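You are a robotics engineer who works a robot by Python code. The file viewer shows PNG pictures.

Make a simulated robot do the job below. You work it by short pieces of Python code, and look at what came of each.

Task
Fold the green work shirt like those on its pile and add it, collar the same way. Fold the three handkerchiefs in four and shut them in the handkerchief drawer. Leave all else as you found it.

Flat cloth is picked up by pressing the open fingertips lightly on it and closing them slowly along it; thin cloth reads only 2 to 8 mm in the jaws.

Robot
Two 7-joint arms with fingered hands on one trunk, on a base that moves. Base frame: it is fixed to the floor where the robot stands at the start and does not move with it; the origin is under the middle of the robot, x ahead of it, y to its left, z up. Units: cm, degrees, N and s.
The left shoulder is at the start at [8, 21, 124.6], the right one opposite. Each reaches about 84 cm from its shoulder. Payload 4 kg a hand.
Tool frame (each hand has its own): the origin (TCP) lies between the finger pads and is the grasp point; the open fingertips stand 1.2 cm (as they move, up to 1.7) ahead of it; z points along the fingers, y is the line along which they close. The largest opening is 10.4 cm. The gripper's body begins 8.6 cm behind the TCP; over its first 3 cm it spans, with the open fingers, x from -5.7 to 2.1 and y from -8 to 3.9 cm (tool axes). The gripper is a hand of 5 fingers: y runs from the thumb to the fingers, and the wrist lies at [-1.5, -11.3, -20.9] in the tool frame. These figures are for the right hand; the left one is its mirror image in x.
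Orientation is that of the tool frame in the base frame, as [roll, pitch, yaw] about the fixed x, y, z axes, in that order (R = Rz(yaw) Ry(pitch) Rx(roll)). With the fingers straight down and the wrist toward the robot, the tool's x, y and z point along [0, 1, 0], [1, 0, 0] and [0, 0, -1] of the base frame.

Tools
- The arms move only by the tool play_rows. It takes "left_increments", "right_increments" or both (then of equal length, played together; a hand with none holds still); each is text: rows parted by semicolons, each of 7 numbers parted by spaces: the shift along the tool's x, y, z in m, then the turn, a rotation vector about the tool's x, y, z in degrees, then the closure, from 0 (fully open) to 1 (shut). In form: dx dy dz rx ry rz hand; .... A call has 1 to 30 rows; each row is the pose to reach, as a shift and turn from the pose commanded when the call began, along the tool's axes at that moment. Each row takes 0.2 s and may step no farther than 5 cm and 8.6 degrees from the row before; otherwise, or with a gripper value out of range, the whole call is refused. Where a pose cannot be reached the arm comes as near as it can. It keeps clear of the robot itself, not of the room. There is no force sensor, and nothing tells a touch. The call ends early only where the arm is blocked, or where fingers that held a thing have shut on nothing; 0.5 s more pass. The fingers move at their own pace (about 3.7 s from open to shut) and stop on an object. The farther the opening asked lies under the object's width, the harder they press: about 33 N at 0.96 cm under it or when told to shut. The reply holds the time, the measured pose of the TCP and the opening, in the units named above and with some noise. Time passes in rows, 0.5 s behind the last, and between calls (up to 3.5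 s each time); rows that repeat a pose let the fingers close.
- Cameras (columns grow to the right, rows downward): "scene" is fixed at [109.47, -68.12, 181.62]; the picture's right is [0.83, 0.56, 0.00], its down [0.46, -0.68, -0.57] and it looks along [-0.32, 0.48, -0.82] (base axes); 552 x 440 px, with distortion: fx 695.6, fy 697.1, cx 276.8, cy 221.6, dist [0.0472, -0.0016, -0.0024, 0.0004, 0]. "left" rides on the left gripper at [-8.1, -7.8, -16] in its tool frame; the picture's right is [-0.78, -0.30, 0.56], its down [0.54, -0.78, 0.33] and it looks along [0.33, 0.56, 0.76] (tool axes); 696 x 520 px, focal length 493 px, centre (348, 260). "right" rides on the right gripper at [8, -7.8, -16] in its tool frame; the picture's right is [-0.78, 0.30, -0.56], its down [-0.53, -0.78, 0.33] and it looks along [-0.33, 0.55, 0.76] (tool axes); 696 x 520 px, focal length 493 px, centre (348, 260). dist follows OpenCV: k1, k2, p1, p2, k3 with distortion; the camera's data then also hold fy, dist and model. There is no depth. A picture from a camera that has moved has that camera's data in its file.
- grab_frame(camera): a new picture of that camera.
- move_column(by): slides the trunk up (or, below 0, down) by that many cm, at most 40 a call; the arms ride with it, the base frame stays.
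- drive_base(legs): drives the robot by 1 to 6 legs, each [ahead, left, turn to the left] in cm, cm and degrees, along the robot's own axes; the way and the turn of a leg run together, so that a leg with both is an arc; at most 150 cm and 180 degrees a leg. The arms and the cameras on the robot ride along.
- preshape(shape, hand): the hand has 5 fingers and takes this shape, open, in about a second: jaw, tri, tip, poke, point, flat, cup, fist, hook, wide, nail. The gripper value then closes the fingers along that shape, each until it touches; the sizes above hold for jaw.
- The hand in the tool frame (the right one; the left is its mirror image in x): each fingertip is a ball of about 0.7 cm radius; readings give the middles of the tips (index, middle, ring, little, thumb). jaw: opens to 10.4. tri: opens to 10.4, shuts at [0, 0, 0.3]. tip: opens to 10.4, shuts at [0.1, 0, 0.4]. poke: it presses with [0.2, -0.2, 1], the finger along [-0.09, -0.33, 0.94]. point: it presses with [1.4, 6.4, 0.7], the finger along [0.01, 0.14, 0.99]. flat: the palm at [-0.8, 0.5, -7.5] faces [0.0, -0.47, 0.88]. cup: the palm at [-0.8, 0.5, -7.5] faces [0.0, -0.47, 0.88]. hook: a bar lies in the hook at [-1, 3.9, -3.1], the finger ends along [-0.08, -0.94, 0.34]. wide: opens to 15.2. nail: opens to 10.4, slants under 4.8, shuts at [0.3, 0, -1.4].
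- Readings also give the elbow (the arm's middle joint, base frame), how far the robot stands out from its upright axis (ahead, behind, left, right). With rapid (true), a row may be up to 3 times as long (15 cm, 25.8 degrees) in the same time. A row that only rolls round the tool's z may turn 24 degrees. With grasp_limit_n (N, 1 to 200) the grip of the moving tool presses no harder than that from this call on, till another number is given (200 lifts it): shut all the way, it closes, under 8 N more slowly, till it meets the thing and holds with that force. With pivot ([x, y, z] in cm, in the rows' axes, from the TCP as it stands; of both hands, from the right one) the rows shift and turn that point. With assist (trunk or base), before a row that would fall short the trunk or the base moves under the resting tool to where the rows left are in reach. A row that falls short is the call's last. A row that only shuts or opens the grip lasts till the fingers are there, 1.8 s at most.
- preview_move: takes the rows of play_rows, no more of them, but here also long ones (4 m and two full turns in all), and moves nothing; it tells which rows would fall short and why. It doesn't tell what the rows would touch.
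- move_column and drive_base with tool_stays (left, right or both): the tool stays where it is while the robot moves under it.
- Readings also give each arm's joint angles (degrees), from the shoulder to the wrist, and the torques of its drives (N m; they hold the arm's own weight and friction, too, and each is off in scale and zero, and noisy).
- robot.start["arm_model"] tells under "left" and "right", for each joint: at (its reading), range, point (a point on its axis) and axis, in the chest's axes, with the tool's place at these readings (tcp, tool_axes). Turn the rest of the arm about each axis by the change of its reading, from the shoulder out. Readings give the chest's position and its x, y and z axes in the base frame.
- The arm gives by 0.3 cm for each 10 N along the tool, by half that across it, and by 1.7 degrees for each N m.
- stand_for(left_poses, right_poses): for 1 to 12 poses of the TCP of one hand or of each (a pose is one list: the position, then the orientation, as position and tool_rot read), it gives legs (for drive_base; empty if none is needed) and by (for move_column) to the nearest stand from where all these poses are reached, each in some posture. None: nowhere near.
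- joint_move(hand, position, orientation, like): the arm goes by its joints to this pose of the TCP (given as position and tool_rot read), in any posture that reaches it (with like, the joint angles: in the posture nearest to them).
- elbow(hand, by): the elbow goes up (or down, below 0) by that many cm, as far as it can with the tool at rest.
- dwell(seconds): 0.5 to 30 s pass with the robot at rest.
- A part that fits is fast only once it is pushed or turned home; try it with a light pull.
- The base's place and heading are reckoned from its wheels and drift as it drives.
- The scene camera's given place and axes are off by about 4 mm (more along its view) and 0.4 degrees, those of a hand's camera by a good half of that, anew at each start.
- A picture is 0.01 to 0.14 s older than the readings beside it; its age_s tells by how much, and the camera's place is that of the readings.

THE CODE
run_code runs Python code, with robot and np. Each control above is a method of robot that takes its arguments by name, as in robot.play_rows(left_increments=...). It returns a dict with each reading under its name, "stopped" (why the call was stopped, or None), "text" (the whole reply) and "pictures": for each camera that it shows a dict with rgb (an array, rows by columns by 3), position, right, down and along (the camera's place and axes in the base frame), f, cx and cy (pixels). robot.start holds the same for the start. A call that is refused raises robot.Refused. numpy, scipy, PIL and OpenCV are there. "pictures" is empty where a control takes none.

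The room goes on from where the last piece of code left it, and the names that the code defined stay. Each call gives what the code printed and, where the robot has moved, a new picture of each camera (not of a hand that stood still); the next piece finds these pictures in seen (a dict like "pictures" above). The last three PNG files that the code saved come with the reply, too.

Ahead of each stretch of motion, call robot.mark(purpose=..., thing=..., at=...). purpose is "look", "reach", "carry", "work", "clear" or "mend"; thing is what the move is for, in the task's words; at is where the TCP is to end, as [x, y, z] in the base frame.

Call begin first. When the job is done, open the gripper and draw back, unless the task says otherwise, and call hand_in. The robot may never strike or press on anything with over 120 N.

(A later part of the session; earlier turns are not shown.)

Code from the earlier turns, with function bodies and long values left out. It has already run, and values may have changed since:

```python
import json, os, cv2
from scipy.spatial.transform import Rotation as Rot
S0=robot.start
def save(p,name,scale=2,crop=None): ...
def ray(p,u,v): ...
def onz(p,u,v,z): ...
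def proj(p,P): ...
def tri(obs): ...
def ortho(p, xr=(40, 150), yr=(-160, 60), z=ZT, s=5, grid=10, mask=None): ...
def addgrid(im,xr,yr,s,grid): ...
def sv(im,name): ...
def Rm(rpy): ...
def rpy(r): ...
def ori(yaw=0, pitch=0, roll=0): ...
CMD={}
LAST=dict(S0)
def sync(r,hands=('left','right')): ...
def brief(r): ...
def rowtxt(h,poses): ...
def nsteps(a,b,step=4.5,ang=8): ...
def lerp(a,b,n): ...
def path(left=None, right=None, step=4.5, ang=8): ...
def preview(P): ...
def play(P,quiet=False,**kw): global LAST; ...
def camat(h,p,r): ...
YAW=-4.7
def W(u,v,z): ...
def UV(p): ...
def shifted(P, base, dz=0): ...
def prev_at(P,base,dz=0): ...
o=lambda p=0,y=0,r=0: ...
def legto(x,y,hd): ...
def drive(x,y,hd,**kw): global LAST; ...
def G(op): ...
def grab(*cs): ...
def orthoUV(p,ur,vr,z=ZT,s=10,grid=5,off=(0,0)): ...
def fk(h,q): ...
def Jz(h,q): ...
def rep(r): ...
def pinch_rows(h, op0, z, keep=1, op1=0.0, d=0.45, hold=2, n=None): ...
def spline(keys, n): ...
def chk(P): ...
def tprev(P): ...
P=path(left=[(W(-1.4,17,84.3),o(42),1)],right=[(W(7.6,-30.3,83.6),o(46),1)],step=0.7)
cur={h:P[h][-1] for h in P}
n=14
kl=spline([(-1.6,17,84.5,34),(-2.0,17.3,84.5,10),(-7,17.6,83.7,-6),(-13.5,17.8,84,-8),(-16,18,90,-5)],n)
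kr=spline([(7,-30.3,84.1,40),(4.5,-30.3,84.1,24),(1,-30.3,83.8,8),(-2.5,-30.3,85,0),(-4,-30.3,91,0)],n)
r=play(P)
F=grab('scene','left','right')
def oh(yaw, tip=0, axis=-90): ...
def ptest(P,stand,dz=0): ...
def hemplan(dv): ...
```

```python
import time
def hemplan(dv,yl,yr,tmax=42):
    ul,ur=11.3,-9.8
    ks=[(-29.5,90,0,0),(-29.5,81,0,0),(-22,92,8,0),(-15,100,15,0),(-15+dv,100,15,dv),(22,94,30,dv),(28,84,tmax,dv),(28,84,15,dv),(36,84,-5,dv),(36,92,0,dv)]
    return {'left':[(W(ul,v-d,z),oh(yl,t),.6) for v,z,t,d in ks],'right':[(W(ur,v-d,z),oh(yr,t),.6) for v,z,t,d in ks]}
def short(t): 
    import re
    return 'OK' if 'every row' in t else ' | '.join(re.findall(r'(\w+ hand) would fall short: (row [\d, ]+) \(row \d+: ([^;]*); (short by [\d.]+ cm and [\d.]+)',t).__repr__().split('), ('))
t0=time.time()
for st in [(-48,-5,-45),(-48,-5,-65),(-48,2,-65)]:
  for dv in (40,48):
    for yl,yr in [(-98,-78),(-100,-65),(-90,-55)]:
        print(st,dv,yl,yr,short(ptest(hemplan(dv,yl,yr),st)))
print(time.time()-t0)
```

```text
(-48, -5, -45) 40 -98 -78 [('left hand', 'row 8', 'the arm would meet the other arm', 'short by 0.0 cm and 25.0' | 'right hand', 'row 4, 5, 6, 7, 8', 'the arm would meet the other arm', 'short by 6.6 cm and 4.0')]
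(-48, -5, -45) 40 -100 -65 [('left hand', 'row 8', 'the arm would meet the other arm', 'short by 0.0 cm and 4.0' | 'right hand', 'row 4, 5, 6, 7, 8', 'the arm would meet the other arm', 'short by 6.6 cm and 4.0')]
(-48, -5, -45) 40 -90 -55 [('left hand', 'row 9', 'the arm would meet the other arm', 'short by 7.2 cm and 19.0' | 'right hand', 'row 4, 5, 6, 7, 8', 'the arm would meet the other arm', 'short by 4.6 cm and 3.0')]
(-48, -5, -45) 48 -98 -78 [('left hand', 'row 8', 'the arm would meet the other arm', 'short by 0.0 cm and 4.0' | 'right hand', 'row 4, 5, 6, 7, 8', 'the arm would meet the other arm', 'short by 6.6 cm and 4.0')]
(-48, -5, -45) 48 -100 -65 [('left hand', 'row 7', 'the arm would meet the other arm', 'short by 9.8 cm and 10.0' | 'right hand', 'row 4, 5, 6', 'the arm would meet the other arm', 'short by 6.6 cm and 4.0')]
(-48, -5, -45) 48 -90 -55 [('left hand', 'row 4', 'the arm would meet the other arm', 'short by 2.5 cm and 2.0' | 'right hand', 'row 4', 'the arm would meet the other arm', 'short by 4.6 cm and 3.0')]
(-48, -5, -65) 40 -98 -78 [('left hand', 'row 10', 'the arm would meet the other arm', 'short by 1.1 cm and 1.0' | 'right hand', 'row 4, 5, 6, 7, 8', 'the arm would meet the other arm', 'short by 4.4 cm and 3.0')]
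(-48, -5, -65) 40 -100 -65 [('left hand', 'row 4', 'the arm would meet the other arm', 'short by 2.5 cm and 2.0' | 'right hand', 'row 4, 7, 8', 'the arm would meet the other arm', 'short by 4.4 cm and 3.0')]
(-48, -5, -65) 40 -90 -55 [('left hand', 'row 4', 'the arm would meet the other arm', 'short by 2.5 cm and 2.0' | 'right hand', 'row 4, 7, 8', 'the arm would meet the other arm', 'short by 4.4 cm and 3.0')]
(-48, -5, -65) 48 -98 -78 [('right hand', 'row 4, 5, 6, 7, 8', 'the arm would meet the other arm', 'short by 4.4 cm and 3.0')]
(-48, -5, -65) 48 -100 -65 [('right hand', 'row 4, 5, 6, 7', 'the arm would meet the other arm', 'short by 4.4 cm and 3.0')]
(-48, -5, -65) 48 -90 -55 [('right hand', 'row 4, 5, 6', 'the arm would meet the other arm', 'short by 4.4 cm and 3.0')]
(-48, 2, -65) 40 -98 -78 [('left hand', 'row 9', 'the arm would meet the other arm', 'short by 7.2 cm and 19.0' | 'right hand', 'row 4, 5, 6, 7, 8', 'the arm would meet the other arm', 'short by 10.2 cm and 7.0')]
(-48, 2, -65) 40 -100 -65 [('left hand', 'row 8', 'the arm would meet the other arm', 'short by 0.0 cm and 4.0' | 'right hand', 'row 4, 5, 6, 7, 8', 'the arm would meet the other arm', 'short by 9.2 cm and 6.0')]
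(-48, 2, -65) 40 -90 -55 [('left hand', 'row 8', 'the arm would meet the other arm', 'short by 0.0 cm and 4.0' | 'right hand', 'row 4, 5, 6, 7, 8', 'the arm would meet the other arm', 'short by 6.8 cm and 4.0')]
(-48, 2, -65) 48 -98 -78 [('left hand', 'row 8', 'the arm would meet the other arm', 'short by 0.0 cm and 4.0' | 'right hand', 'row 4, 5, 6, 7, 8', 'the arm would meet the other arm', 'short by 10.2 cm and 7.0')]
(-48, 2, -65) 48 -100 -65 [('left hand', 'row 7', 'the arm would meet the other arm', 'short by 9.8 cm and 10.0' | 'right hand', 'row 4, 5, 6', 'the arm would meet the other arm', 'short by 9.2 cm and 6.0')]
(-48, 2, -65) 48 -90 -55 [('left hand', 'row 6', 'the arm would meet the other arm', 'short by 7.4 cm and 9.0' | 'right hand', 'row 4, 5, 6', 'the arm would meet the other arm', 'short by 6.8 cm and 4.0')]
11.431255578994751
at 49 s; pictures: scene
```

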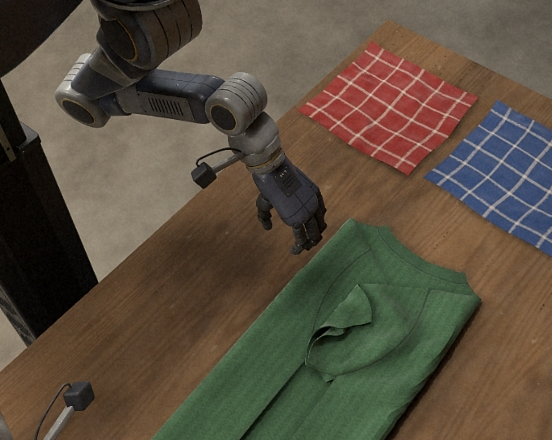

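```python
from scipy.optimize import least_squares
def to_chest(stand,p,r,dz=0):
    b=W(stand[0],stand[1],124.55+dz); Rz=Rot.from_euler('z',-(YAW+stand[2]),degrees=True)
    return Rz.apply(np.array(p)-b)-[0.4,0,0],Rz*r
def fkf(h,q):
    m=S0['arm_model'][h]; Rr=np.eye(3); t=np.zeros(3); axes=[];pts=[]
    for i in range(7):
        a=np.array(m['axis'][i]);a/=np.linalg.norm(a);p=np.array(m['point'][i])
        aw=Rr@a;pw=Rr@p+t; axes.append(aw);pts.append(pw)
        Ri=cv2.Rodrigues(aw*np.radians(q[i]-m['at'][i]))[0]; t=Ri@(t-pw)+pw; Rr=Ri@Rr
    return Rr@np.array(m['tcp'])+t,Rr@np.array(m['tool_axes']).T,np.array(axes),np.array(pts)
def ik(h,p,r,q0,it=60):
    q=np.array(q0,float); rg=np.array(S0['arm_model'][h]['range']); Rt=r.as_matrix()
    for _ in range(it):
        tcp,TA,ax,pt=fkf(h,q); e=np.r_[(p-tcp),30*cv2.Rodrigues(Rt@TA.T)[0].ravel()]
        if np.linalg.norm(e)<.05: break
        J=np.r_[np.cross(ax,tcp-pt).T,30*ax.T]
        dq=J.T@np.linalg.solve(J@J.T+1.0*np.eye(6),e); dq*=min(1,.2/np.abs(dq).max())
        q=np.clip(q+np.degrees(dq),rg[:,0]+2,rg[:,1]-2)
    return q,np.linalg.norm(e)
def spheres(h,q):
    tcp,TA,ax,pt=fkf(h,q); s=1 if h=='right' else -1
    T=lambda x,y,z: tcp+TA@np.array([s*x,y,z])
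    out=[]
    def seg(a,b,r,n,nm): 
        for t in np.linspace(0,1,n): out.append((a+(b-a)*t,r,nm))
    seg(pt[1],pt[3],4.8,7,'upper'); seg(pt[3],pt[5],4.3,8,'fore'); seg(pt[5],T(-1.5,-1.5,-8),4.3,5,'hand'); seg(T(-1.5,2,-6),T(-1.5,1,-1),3.5,2,'fing')
    seg(T(8,-7.8,-16),T(8.5,-8.8,-17.3),2.3,2,'cam')
    return out
def clearance(ql,qr):
    A=spheres('left',ql);B=spheres('right',qr)
    D=np.linalg.norm(np.array([a[0] for a in A])[:,None]-np.array([b[0] for b in B])[None],axis=2)-np.array([a[1] for a in A])[:,None]-np.array([b[1] for b in B])[None]
    i,j=np.unravel_index(D.argmin(),D.shape); return round(D.min(),1),A[i][2],B[j][2]
def simul(P,stand,dz=0,q0=None,show=True):
    q={h:np.array((q0 or {}).get(h,LAST[h+'_joint angles']),float) for h in ('left','right')}; res=[]
    for i in range(len(next(iter(P.values())))):
        e={}
        for h in P: q[h],e[h]=ik(h,*to_chest(stand,P[h][i][0],P[h][i][1],dz),q[h],150)
        c=clearance(q['left'],q['right']); res.append((max(e.values()),c))
        if show: print(i,{h:(round(e[h],1),q[h].round().astype(int).tolist(),fkf(h,q[h])[3][3].round().tolist()) for h in P},c)
    return res
simul(hemplan(42,-98,-78),(-48,-3,-50));
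```

```text
0 {'left': (np.float64(0.0), [7, 44, 27, 64, 18, -95, -73], [27.0, 22.0, -23.0]), 'right': (np.float64(0.0), [-20, 64, -82, 69, 28, -103, 112], [34.0, -14.0, -13.0])} (np.float64(-0.5), 'fore', 'cam')
1 {'left': (np.float64(0.0), [8, 40, 28, 53, 20, -82, -81], [26.0, 23.0, -24.0]), 'right': (np.float64(0.0), [-23, 57, -86, 57, 24, -91, 115], [32.0, -13.0, -17.0])} (np.float64(0.4), 'fore', 'cam')
2 {'left': (np.float64(0.0), [13, 38, 33, 76, 27, -105, -81], [25.0, 24.0, -25.0]), 'right': (np.float64(0.0), [-36, 66, -82, 62, 27, -112, 118], [31.0, -7.0, -12.0])} (np.float64(-2.8), 'fore', 'cam')
3 {'left': (np.float64(0.0), [40, 38, 9, 84, 53, -113, -69], [21.0, 32.0, -25.0]), 'right': (np.float64(0.0), [-52, 90, -109, 54, 64, -113, 129], [28.0, 2.0, 1.0])} (np.float64(-2.1), 'upper', 'fore')
4 {'left': (np.float64(0.0), [40, 38, 9, 84, 53, -113, -69], [21.0, 32.0, -25.0]), 'right': (np.float64(0.0), [-52, 90, -109, 54, 64, -113, 129], [28.0, 2.0, 1.0])} (np.float64(-2.1), 'upper', 'fore')
5 {'left': (np.float64(0.0), [36, 29, 13, 75, 63, -99, -83], [18.0, 28.0, -27.0]), 'right': (np.float64(0.0), [-56, 81, -120, 46, 57, -112, 129], [26.0, 3.0, -4.0])} (np.float64(-4.1), 'upper', 'fore')
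6 {'left': (np.float64(0.0), [46, 27, 17, 50, 68, -102, -112], [17.0, 29.0, -28.0]), 'right': (np.float64(22.2), [-98, 52, -119, 4, 58, -100, 108], [6.0, 3.0, -18.0])} (np.float64(7.9), 'upper', 'hand')
7 {'left': (np.float64(0.0), [42, 26, 9, 69, 49, -98, -93], [17.0, 28.0, -28.0]), 'right': (np.float64(0.0), [-63, 71, -114, 32, 61, -98, 131], [23.0, 4.0, -9.0])} (np.float64(-5.5), 'upper', 'fore')
8 {'left': (np.float64(0.0), [47, 28, 3, 75, 32, -106, -89], [16.0, 30.0, -27.0]), 'right': (np.float64(0.0), [-60, 74, -105, 38, 66, -89, 134], [24.0, 3.0, -8.0])} (np.float64(-5.0), 'upper', 'hand')
9 {'left': (np.float64(0.0), [57, 33, -8, 82, 46, -113, -79], [16.0, 34.0, -26.0]), 'right': (np.float64(0.0), [-60, 82, -105, 43, 68, -100, 133], [24.0, 4.0, -4.0])} (np.float64(-3.8), 'upper', 'hand')
at 49 s; pictures: none, as the robot has not moved
```

```python
def hemplan(dv,yl,yr,tmax=45):
    ul,ur=10.5,-9.2
    ks=[(-30,90,0,0),(-30,81,0,0),(-23,92,8,0),(-15,99,15,0),(-15+dv,99,15,dv),(24,92,30,dv),(28.5,84.5,tmax,dv),(29,84.5,20,dv),(36,84,0,dv),(36,92,0,dv)]
    return {'left':[(W(ul,v-d,z),oh(yl,t),.6) for v,z,t,d in ks],'right':[(W(ur,v-d,z),oh(yr,t),.6) for v,z,t,d in ks]}
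def dens(P,k=3):
    out={}
    for h,w in P.items():
        out[h]=[w[0]]
        for a,b in zip(w[:-1],w[1:]): out[h]+=lerp(a,b,k)
    return out
for st,dv,yl,yr in [((-46,-6,0),34,-45,45),((-46,-6,0),34,-45,20),((-46,-6,-15),34,-55,20),((-50,-6,0),34,-45,30)]:
    P=hemplan(dv,yl,yr); print(st,dv,yl,yr,[(round(float(e),1),float(c[0])) for e,c in simul(P,st,show=False)]); print('   ',short(ptest(dens(P),st)))
simul(hemplan(34,-45,30),(-48,-6,0));
```

```text
(-46, -6, 0) 34 -45 45 [(0.0, 5.2), (0.0, 5.2), (0.0, 5.2), (0.0, 5.2), (0.0, 5.2), (0.0, 5.2), (0.0, 1.8), (0.0, 5.2), (0.0, 5.2), (0.0, 5.2)]
    OK
(-46, -6, 0) 34 -45 20 [(0.0, 5.8), (0.0, 5.8), (0.0, 5.8), (0.0, 5.8), (0.0, 5.8), (0.0, 4.3), (0.0, -0.9), (0.0, 2.0), (0.0, 1.3), (0.0, 3.5)]
    OK
(-46, -6, -15) 34 -55 20 [(0.0, 6.2), (0.0, 6.2), (0.0, 6.2), (0.0, 6.2), (0.0, 6.2), (0.0, 2.2), (0.0, -4.1), (0.0, -0.7), (0.0, -1.3), (0.0, -0.5)]
    OK
(-50, -6, 0) 34 -45 30 [(0.0, 5.6), (17.2, 9.0), (0.0, 5.6), (0.0, 5.6), (0.0, 5.6), (0.0, 4.7), (0.0, -0.3), (0.0, 3.1), (0.0, 2.7), (0.0, 4.0)]
    [('left hand', 'row 3, 4', 'joint 4 at its end (1 is at the shoulder)', 'short by 2.5 cm and 0.0')]
0 {'left': (np.float64(0.0), [-36, 64, -15, 25, 15, -51, -3], [29.0, 6.0, -15.0]), 'right': (np.float64(0.0), [72, 99, -134, 118, 28, -16, 61], [16.0, -49.0, 6.0])} (np.float64(5.6), 'cam', 'hand')
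1 {'left': (np.float64(6.9), [-40, 69, -12, 4, 19, -29, -11], [29.0, 4.0, -13.0]), 'right': (np.float64(0.0), [73, 80, -138, 106, 17, -17, 57], [15.0, -50.0, -4.0])} (np.float64(7.7), 'cam', 'hand')
2 {'left': (np.float64(0.0), [-26, 49, -11, 53, 22, -59, -10], [27.0, 12.0, -21.0]), 'right': (np.float64(0.0), [58, 93, -123, 125, 33, -45, 63], [22.0, -47.0, 3.0])} (np.float64(5.6), 'cam', 'hand')
3 {'left': (np.float64(0.0), [-16, 45, -7, 71, 30, -72, -16], [27.0, 16.0, -23.0]), 'right': (np.float64(0.0), [34, 102, -107, 126, 55, -68, 69], [31.0, -39.0, 7.0])} (np.float64(5.6), 'cam', 'hand')
4 {'left': (np.float64(0.0), [-16, 45, -7, 71, 30, -72, -16], [27.0, 16.0, -23.0]), 'right': (np.float64(0.0), [34, 102, -107, 126, 55, -68, 69], [31.0, -39.0, 7.0])} (np.float64(5.6), 'cam', 'hand')
5 {'left': (np.float64(0.0), [-9, 32, 1, 68, 51, -63, -37], [22.0, 19.0, -26.0]), 'right': (np.float64(0.0), [5, 92, -117, 108, 54, -82, 74], [37.0, -26.0, 2.0])} (np.float64(5.6), 'cam', 'hand')
6 {'left': (np.float64(0.0), [-3, 30, 8, 46, 76, -64, -67], [21.0, 20.0, -27.0]), 'right': (np.float64(0.0), [-17, 80, -123, 82, 57, -87, 69], [37.0, -14.0, -4.0])} (np.float64(-0.4), 'fore', 'cam')
7 {'left': (np.float64(0.0), [-4, 30, -2, 62, 47, -61, -45], [21.0, 20.0, -27.0]), 'right': (np.float64(0.0), [1, 82, -124, 99, 41, -70, 84], [38.0, -23.0, -3.0])} (np.float64(3.7), 'fore', 'cam')
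8 {'left': (np.float64(0.0), [0, 32, -8, 68, 28, -69, -40], [22.0, 21.0, -27.0]), 'right': (np.float64(0.0), [5, 75, -121, 98, 25, -58, 95], [37.0, -25.0, -7.0])} (np.float64(3.1), 'fore', 'cam')
9 {'left': (np.float64(0.0), [0, 37, -8, 76, 27, -81, -34], [24.0, 21.0, -25.0]), 'right': (np.float64(0.0), [6, 86, -114, 107, 37, -63, 91], [37.0, -26.0, -1.0])} (np.float64(4.7), 'fore', 'cam')
at 49 s; pictures: scene
```

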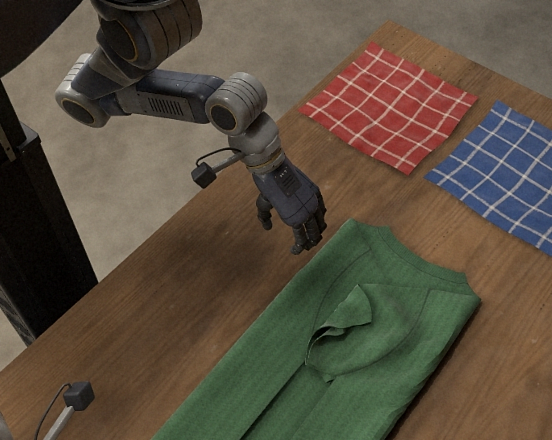

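```python
print(short(ptest(dens(hemplan(34,-45,45)),(-43.1,-6.3,0.2))))
gl=(10.1,-29.7); gr=(-9.1,-30.4)
robot.mark(purpose='reach',thing='green work shirt, hem corners',at=W(*gl,81.5).round(1).tolist())
P=path(left=[(W(3,-5,92),oh(-22),G(4.5)),(W(*gl,86.5),oh(-45),G(4.5))],right=[(W(-8,-30.4,90),oh(28),G(4.5)),(W(*gr,86.5),oh(45),G(4.5))])
assert tprev(P); r=play(P)
F=grab('left','right')
sv(np.hstack([orthoUV(F['left'],(-20,20),(-45,-10),z=80.8,s=17),orthoUV(F['right'],(-20,20),(-45,-10),z=80.8,s=17)]),'a.png')
```

```text
OK
t 52.6 stopped None base [47.13, -38.49, -4.5] chest [47.45, -38.74, 124.62]
  left [98.12, -66.45, 86.35] [179.2, -0.2, 40.3] open 4.47 q [-38.1, 50.7, -13.9, 42.4, 8.9, -54.3, 2.7] elb [73.3, -32.6, 104.1]
  right [78.91, -65.67, 86.46] [179.1, -0.2, 130.1] open 4.47 q [74.9, 97.0, -143.4, 116.5, 15.7, -3.3, 55.0] elb [57.8, -89.3, 129.9]
at 53 s; pictures: scene, right, left, a.png
```

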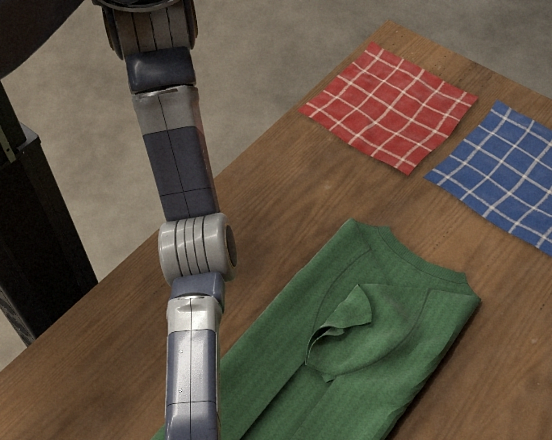

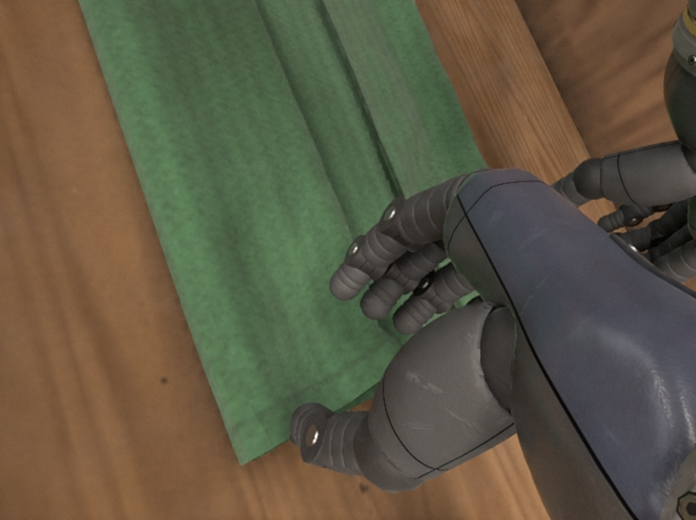

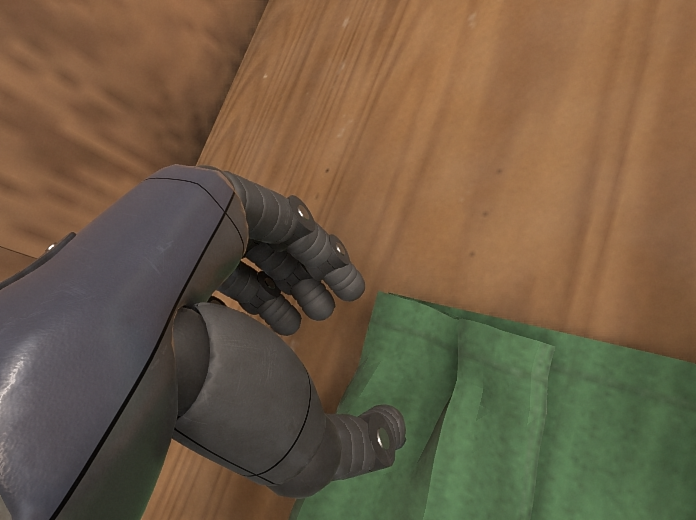

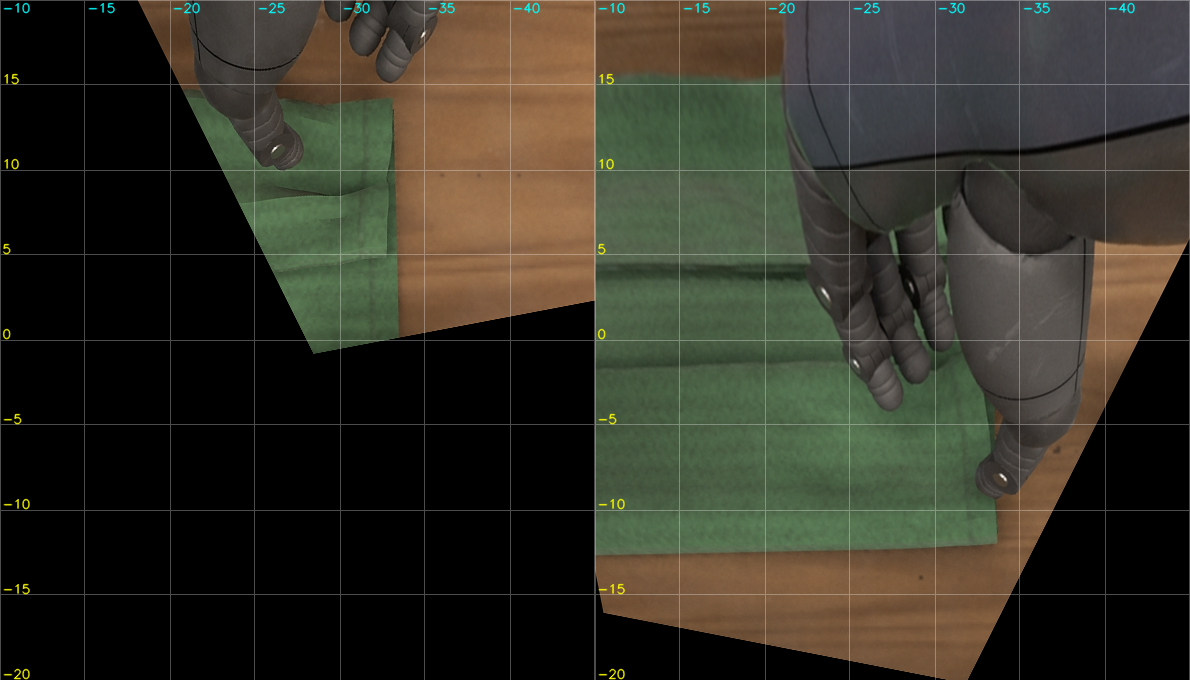

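```python
gl=(10.4,-29.5); gr=(-8.7,-30.2)
P=path(left=[(W(*gl,82.8),oh(-45),G(4.5)),(W(*gl,81.3),oh(-45),G(4.5))],right=[(W(*gr,82.8),oh(45),G(4.5)),(W(*gr,81.3),oh(45),G(4.5))],step=1.5)
assert tprev(P)
r=play(P,quiet=True); rep(r)
zs={h:r[h+'_position'][2] for h in ('left','right')}
assert all(z>81.45 for z in zs.values())
robot.mark(purpose='work',thing='green work shirt, fold hem up to the shoulders',at=W(9,29,84.5).round(1).tolist())
P={'left':pinch_rows('left',4.5,zs['left']-.35,keep=-1),'right':pinch_rows('right',4.5,zs['right']-.35,keep=1)}
r=play(P,quiet=True); rep(r)
ul,vl=UV(CMD['left'][0]); ur,vr=UV(CMD['right'][0]); print(ul,vl,ur,vr)
r=play(path(left=[(W(ul,vl+1.5,86.5),oh(-45,3),1)],right=[(W(ur,vr+1.5,86.5),oh(45,3),1)],step=1.5),quiet=True); rep(r)
```

```text
left cmd z 81.30 pos [ 10.45 -29.54] 81.52 op 4.5 tq [-0.28, 12.14, 0.82, 4.74, -0.07, 0.41, -0.05] tipz [0.33, 0.24, -0.06, -1.13, 0.29]
right cmd z 81.30 pos [ -8.65 -30.2 ] 81.58 op 4.5 tq [-0.52, 10.26, 0.6, 1.57, 0.05, 0.09, 0.03] tipz [0.46, 0.37, 0.03, -1.17, 0.32]
left cmd z 81.17 pos [  9.11 -28.32] 81.48 op 0.63 tq [0.8, 10.3, 0.69, 3.95, -0.47, -0.06, -0.12] tipz [0.35, 0.34, 0.19, -1.28, 0.02]
right cmd z 81.23 pos [ -7.34 -28.77] 81.44 op 0.39 tq [-0.02, 10.63, 1.32, 1.26, -0.11, -0.1, -0.07] tipz [0.37, 0.28, 0.06, -1.23, -0.17]
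9.02 -28.12 -7.32 -28.82
left cmd z 86.50 pos [  9.04 -26.58] 86.44 op 0.42 tq [-0.13, 13.85, 1.18, 6.81, 0.06, 0.77, -0.01] tipz [0.35, 0.39, 0.13, -1.22, 0.02]
right cmd z 86.50 pos [ -7.27 -27.34] 86.46 op 0.3 tq [0.08, 11.22, 2.37, 2.35, -0.17, 0.4, 0.03] tipz [0.35, 0.23, -0.01, -1.15, -0.17]
at 59 s; pictures: scene, right, left
```

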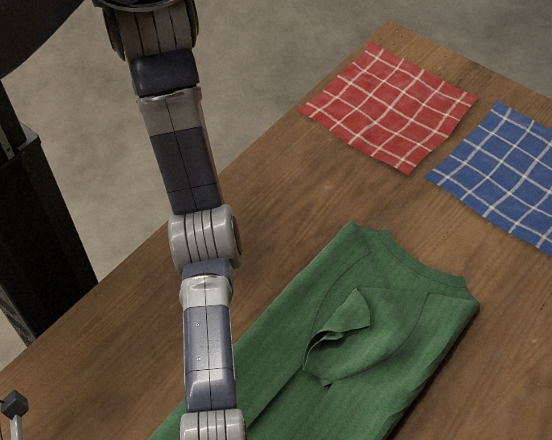

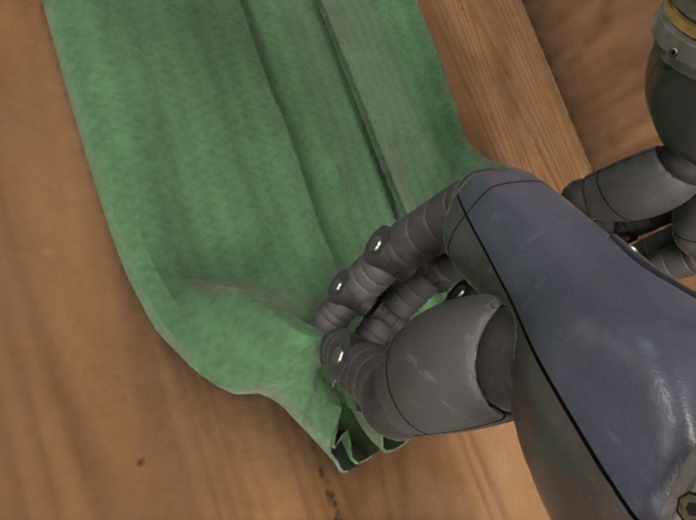

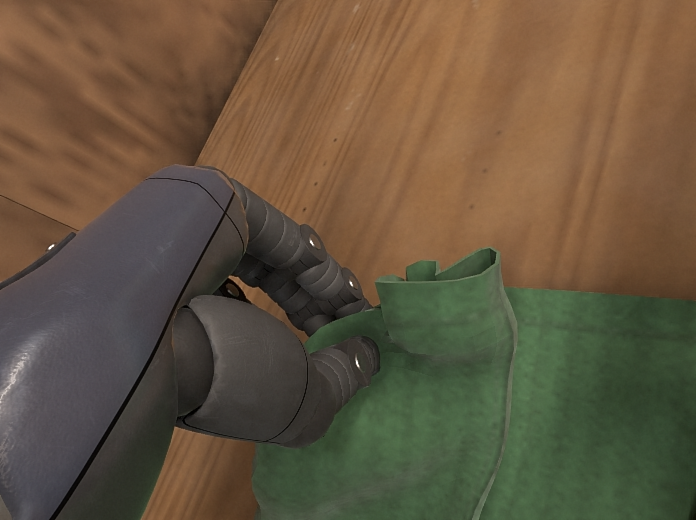

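```python
n=9
k=spline([(0,86.5,3),(3.5,93,8),(8,97,12),(12.5,99,15)],n)
P={'left':[(W(ul+.4*(i+1)/n,vl+1.5+a,z),oh(-45,t),1) for i,(a,z,t) in enumerate(k)],'right':[(W(ur-.4*(i+1)/n,vr+1.5+a,z),oh(45,t),1) for i,(a,z,t) in enumerate(k)]}
assert tprev(P); r=play(P,quiet=True); rep(r)
sv(grab('scene')['scene']['rgb'],'a.png')
b0=UV(LAST['robot x, y, heading']); b=W(b0[0]-0.5,b0[1]+32,0)
r=drive(b[0],b[1],LAST['robot x, y, heading'][2]); rep(r)
```

```text
left cmd z 99.00 pos [  9.43 -14.15] 99.0 op 0.42 tq [-0.22, 11.63, 0.75, 5.59, 0.35, 0.84, 0.02] tipz [0.35, 0.39, 0.13, -1.22, 0.02]
right cmd z 99.00 pos [ -7.76 -14.81] 98.94 op 0.27 tq [0.38, 9.95, 2.59, 0.81, -0.68, 0.34, 0.0] tipz [0.35, 0.23, -0.01, -1.15, -0.04]
t 65.0 stopped None base [49.08, -7.04, -4.3] chest [49.5, -7.35, 124.51]
  left [100.68, -19.6, 98.98] [168.4, 10.6, 39.4] open 0.42 q [-18.4, 35.1, -5.1, 87.7, 27.1, -78.3, -12.2] elb [73.3, 7.5, 98.8]
  right [83.53, -18.87, 98.95] [-170.4, 10.3, 131.2] open 0.27 q [41.7, 90.0, -98.9, 130.3, 56.9, -71.0, 47.0] elb [74.9, -51.5, 124.9]
left cmd z 98.98 pos [ 8.9  17.19] 98.98 op 0.42 tq [0.74, 11.17, 1.07, 6.24, 0.31, 0.79, 0.02] tipz [0.35, 0.39, 0.13, -1.22, 0.02]
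right cmd z 98.95 pos [-8.25 16.51] 98.95 op 0.27 tq [-0.29, 9.87, 2.84, 0.42, -0.64, 0.35, 0.02] tipz [0.35, 0.23, -0.01, -1.15, -0.04]
at 65 s; pictures: scene, right, left, a.png
```

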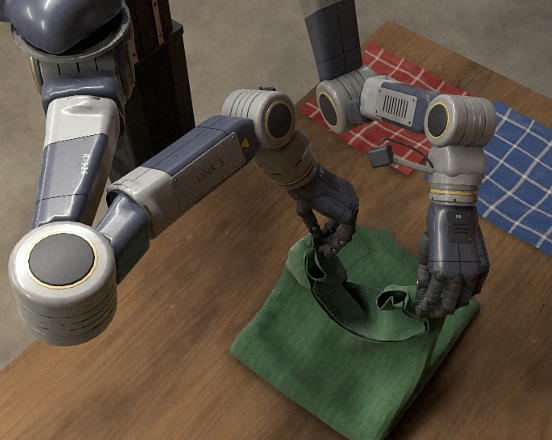

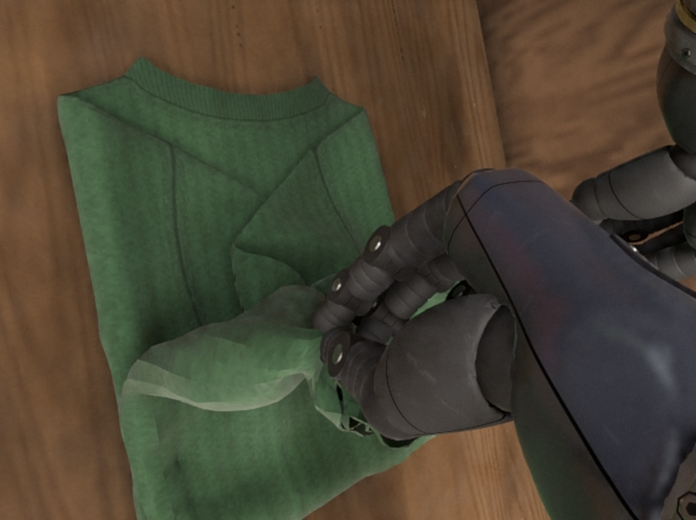

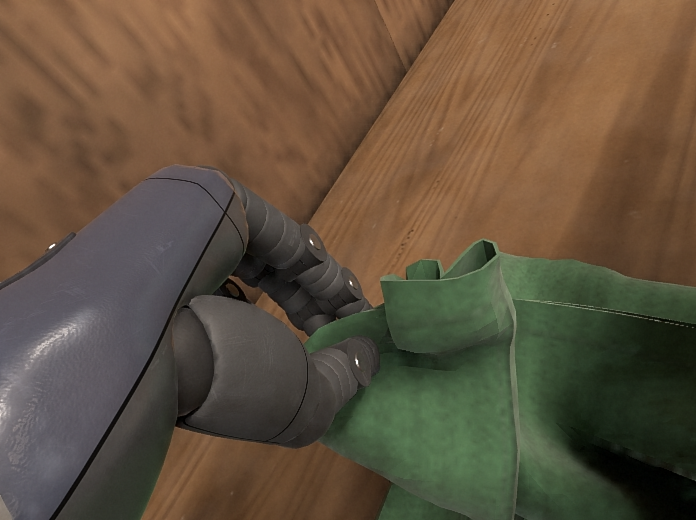

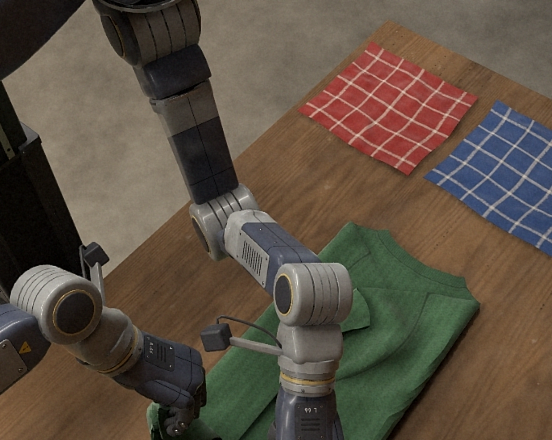

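```python
F=dict(seen)
sv(np.hstack([orthoUV(F['scene'],(-25,25),(-10,42),z=81,s=12),orthoUV(F['right'],(-25,25),(-10,42),z=81,s=12)]),'a.png')
save(F['scene'],'b.png',4,(220,200,500,440))
```

```text
at 65 s; pictures: a.png, b.png
```

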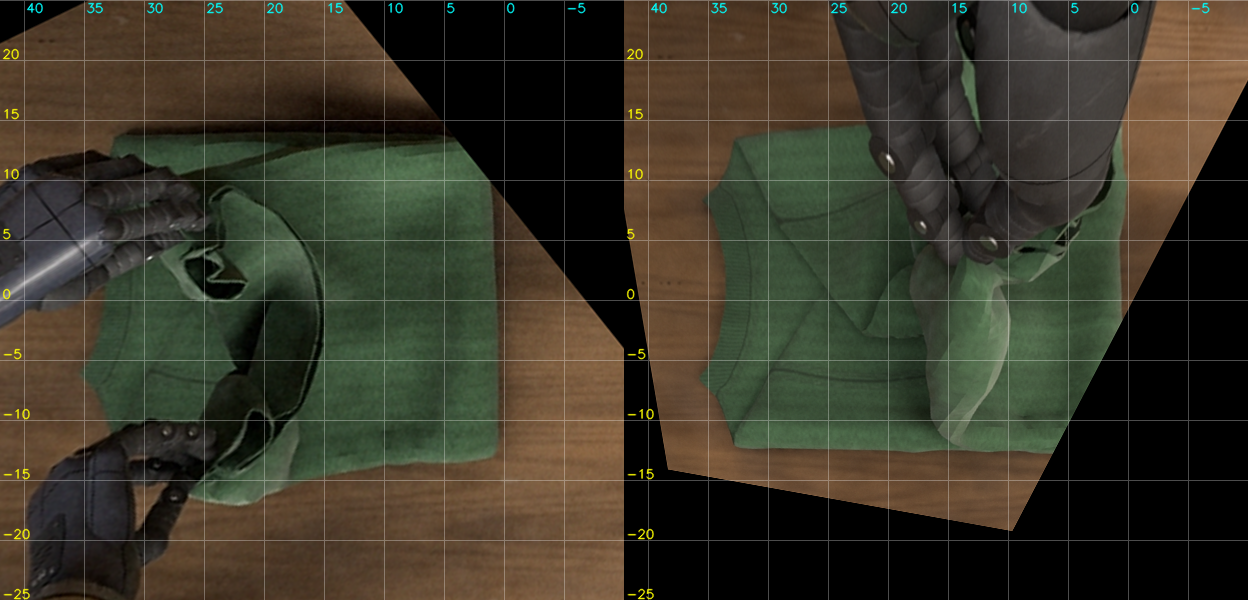

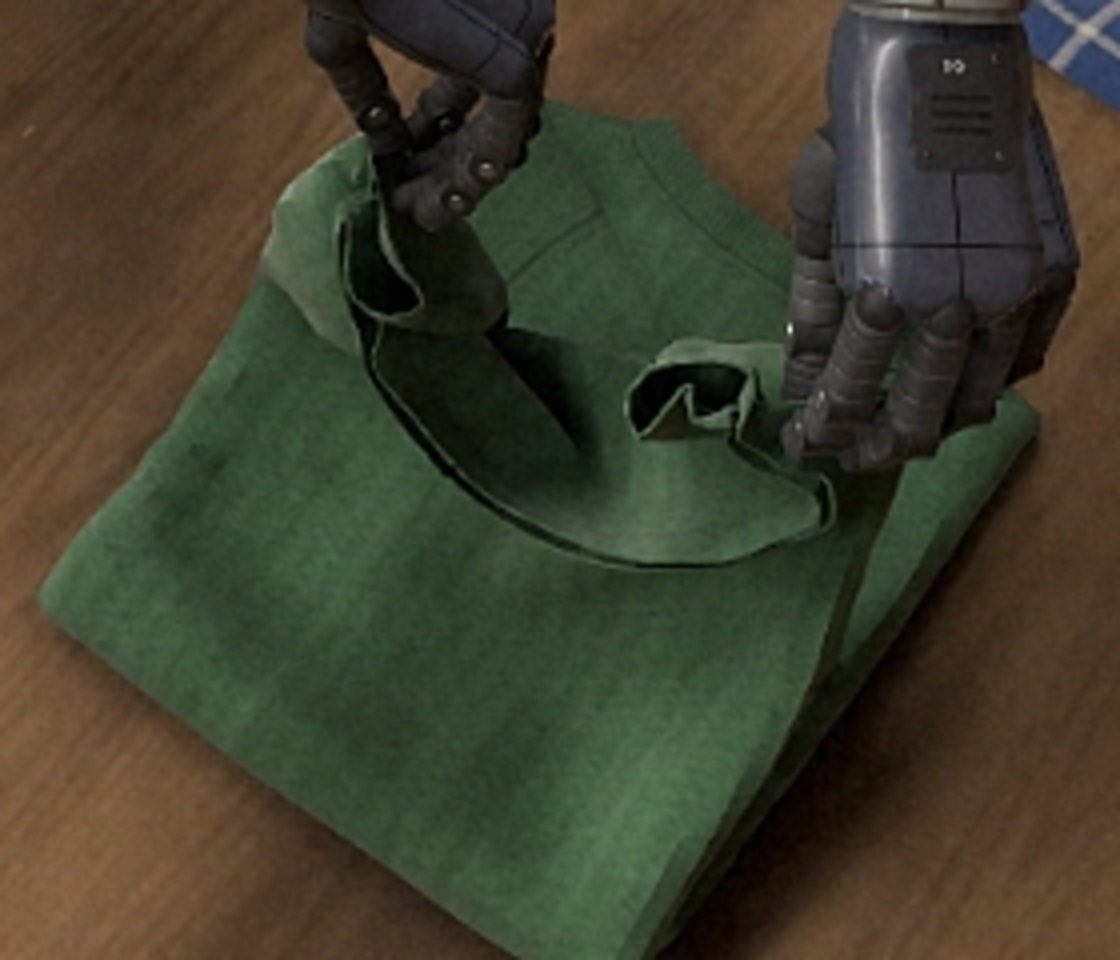

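```python
n=12
kl=spline([(8.9,17.2,99,15),(10,22.5,95,24),(11,26.8,90,35),(11.6,29.3,85.2,45)],n)
kr=spline([(-8.25,16.5,99,15),(-9,22,95,24),(-9.7,26.3,90,35),(-10.1,28.8,85.2,45)],n)
P={'left':[(W(*k[:3]),oh(-45,k[3]),1) for k in kl],'right':[(W(*k[:3]),oh(45,k[3]),1) for k in kr]}
chk(P); assert tprev(P); r=play(P); rep(r)
F=grab('scene','left','right')
sv(np.hstack([orthoUV(F['scene'],(-25,25),(-10,42),z=82,s=12),orthoUV(F['right'],(-25,25),(-10,42),z=82,s=12)]),'a.png')
save(F['scene'],'b.png',4,(220,170,520,440))
```

```text
left max step 1.72 max turn 2.82 min z 85.2
right max step 1.72 max turn 2.82 min z 85.2
t 72.3 stopped None base [49.43, -6.74, -4.4] chest [49.56, -6.83, 124.58]
  left [104.41, -7.6, 85.11] [143.4, 30.0, 30.5] open 0.42 q [-1.6, 23.3, 11.6, 57.5, 73.7, -70.0, -64.4] elb [68.8, 12.0, 96.3]
  right [82.75, -6.26, 85.21] [-145.8, 30.2, 139.9] open 0.21 q [-16.1, 74.4, -111.7, 86.2, 55.0, -91.6, 56.7] elb [84.5, -24.4, 117.2]
left cmd z 85.20 pos [11.64 29.45] 85.11 op 0.42 tq [-0.35, 10.01, 0.63, 6.57, 1.21, -0.01, -0.04] tipz [0.35, 0.39, 0.13, -1.22, 0.02]
right cmd z 85.20 pos [-10.06  29.01] 85.21 op 0.21 tq [-0.05, 14.67, 2.68, 1.5, -0.42, -0.42, 0.04] tipz [0.39, 0.3, -0.01, -1.15, -0.16]
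at 72 s; pictures: scene, right, left, a.png, b.png
```

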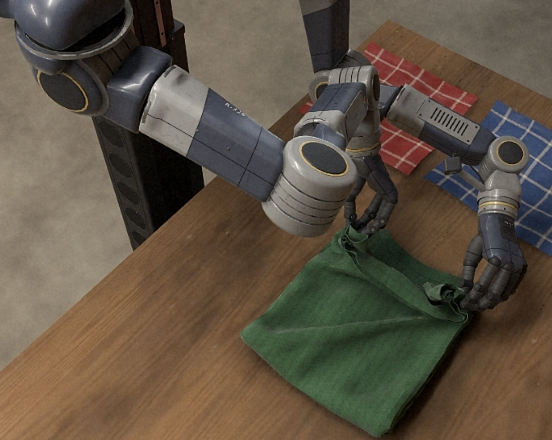

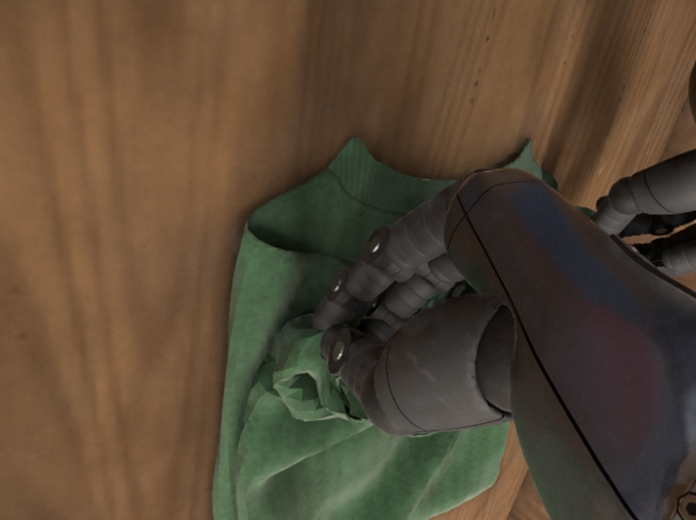

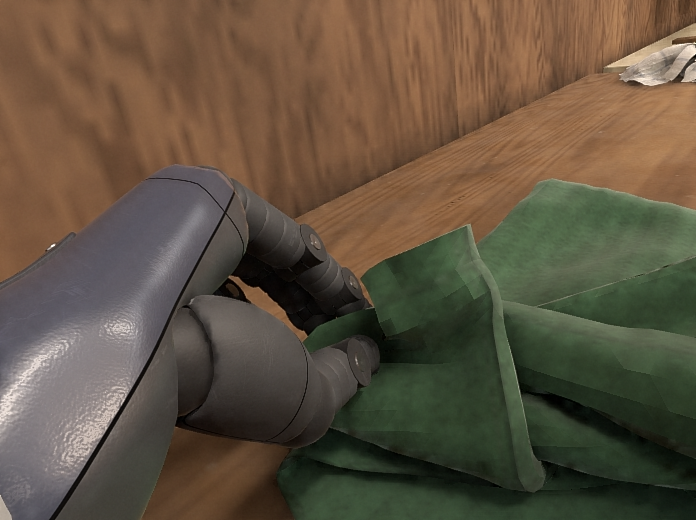

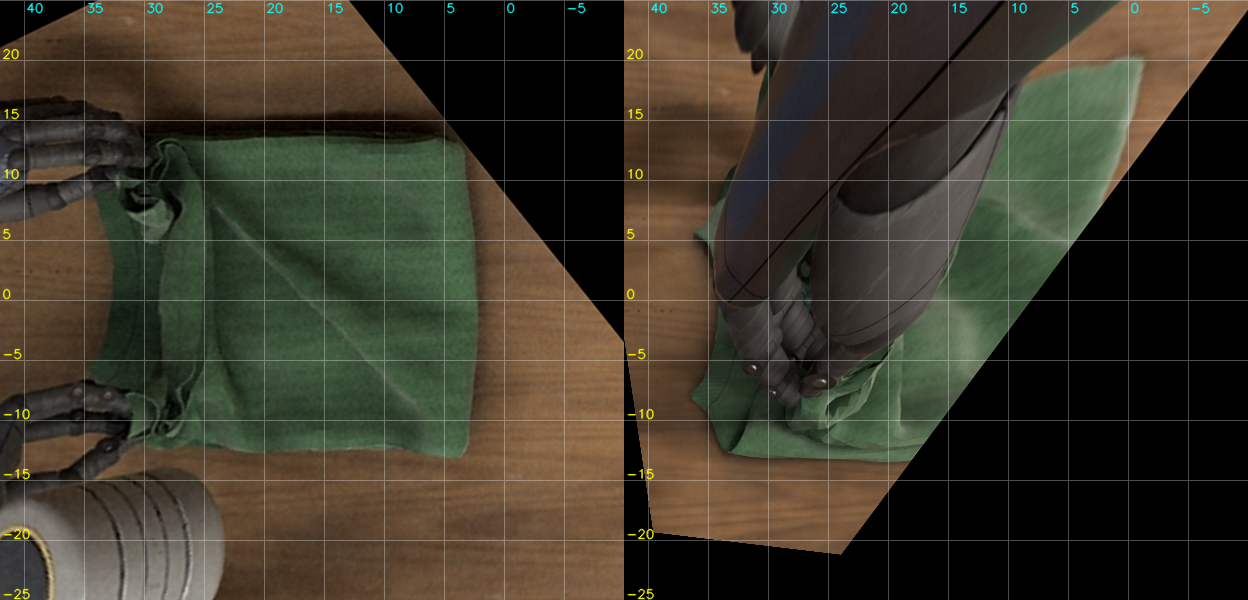

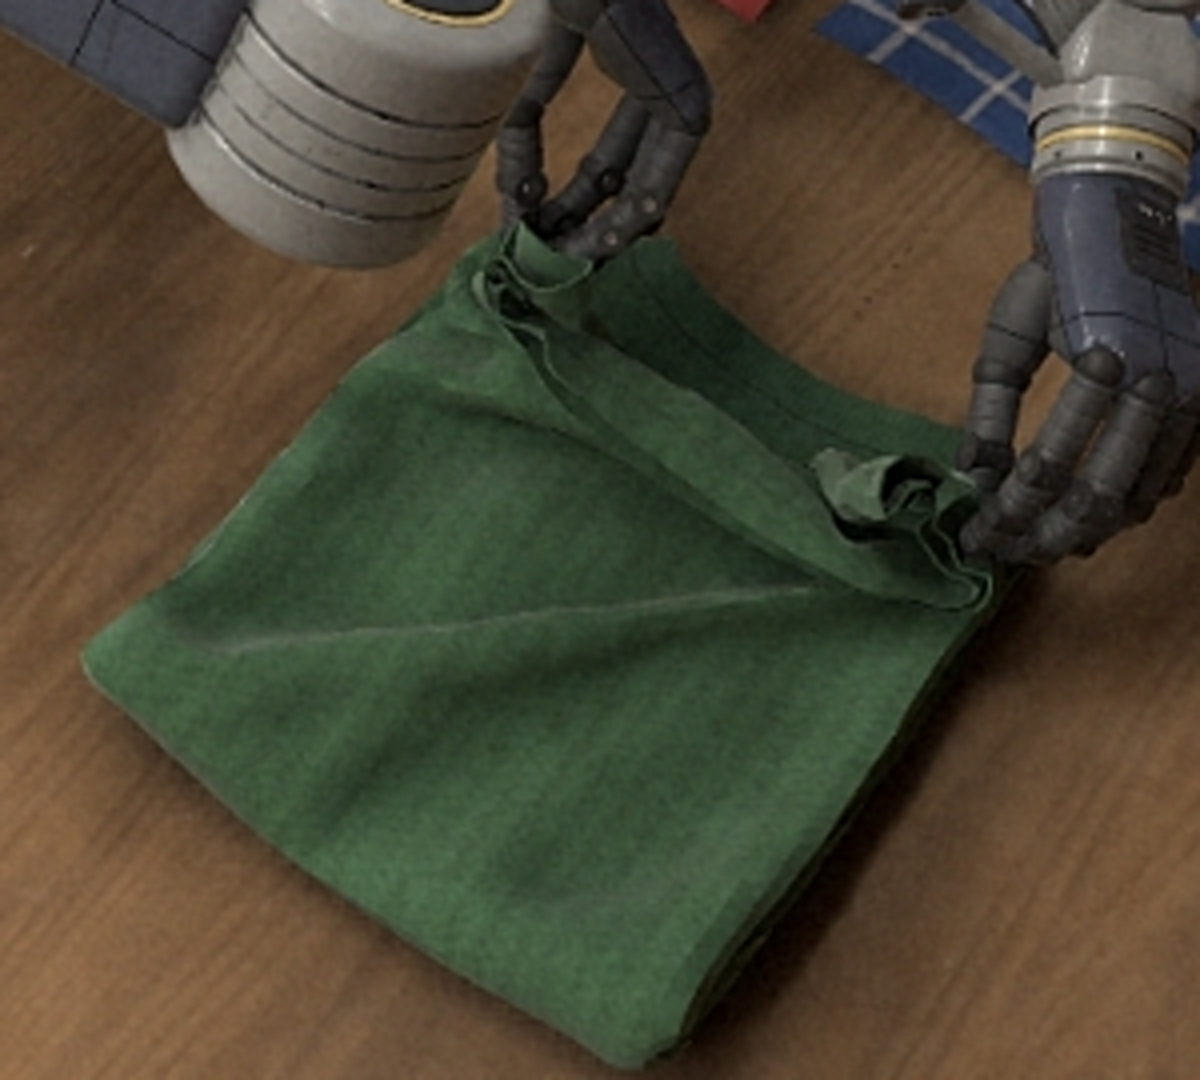

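```python
robot.mark(purpose='clear',thing='green work shirt',at=W(11,32,86).round(1).tolist())
P={'left':lerp(tuple(CMD['left']),(W(11.4,31,85.4),oh(-45,32),G(5)),9),'right':lerp(tuple(CMD['right']),(W(-10.1,30.5,85.4),oh(45,32),G(5)),9)}
assert tprev(P); r=play(P); rep(r)
F=grab('scene','left','right')
save(F['scene'],'b.png',4,(220,170,520,440))
```

```text
t 74.5 stopped None base [49.43, -6.74, -4.4] chest [49.56, -6.84, 124.5]
  left [104.3, -5.84, 85.38] [154.7, 22.1, 35.6] open 4.83 q [-0.6, 22.3, 7.9, 67.9, 59.8, -70.0, -55.5] elb [68.3, 12.3, 96.0]
  right [82.88, -4.59, 85.44] [-157.1, 22.3, 135.1] open 4.86 q [-9.1, 74.9, -111.5, 94.4, 48.7, -83.6, 62.5] elb [84.8, -27.9, 117.4]
left cmd z 85.40 pos [11.38 31.2 ] 85.38 op 4.83 tq [-0.07, 9.13, 0.34, 6.59, 1.1, 0.12, -0.02] tipz [0.38, 0.34, -0.04, -1.25, 0.41]
right cmd z 85.40 pos [-10.07  30.69] 85.44 op 4.86 tq [-0.04, 13.16, 2.93, 1.89, -0.57, -0.22, 0.09] tipz [0.35, 0.42, 0.05, -1.17, 0.31]
at 75 s; pictures: scene, right, left, b.png
```

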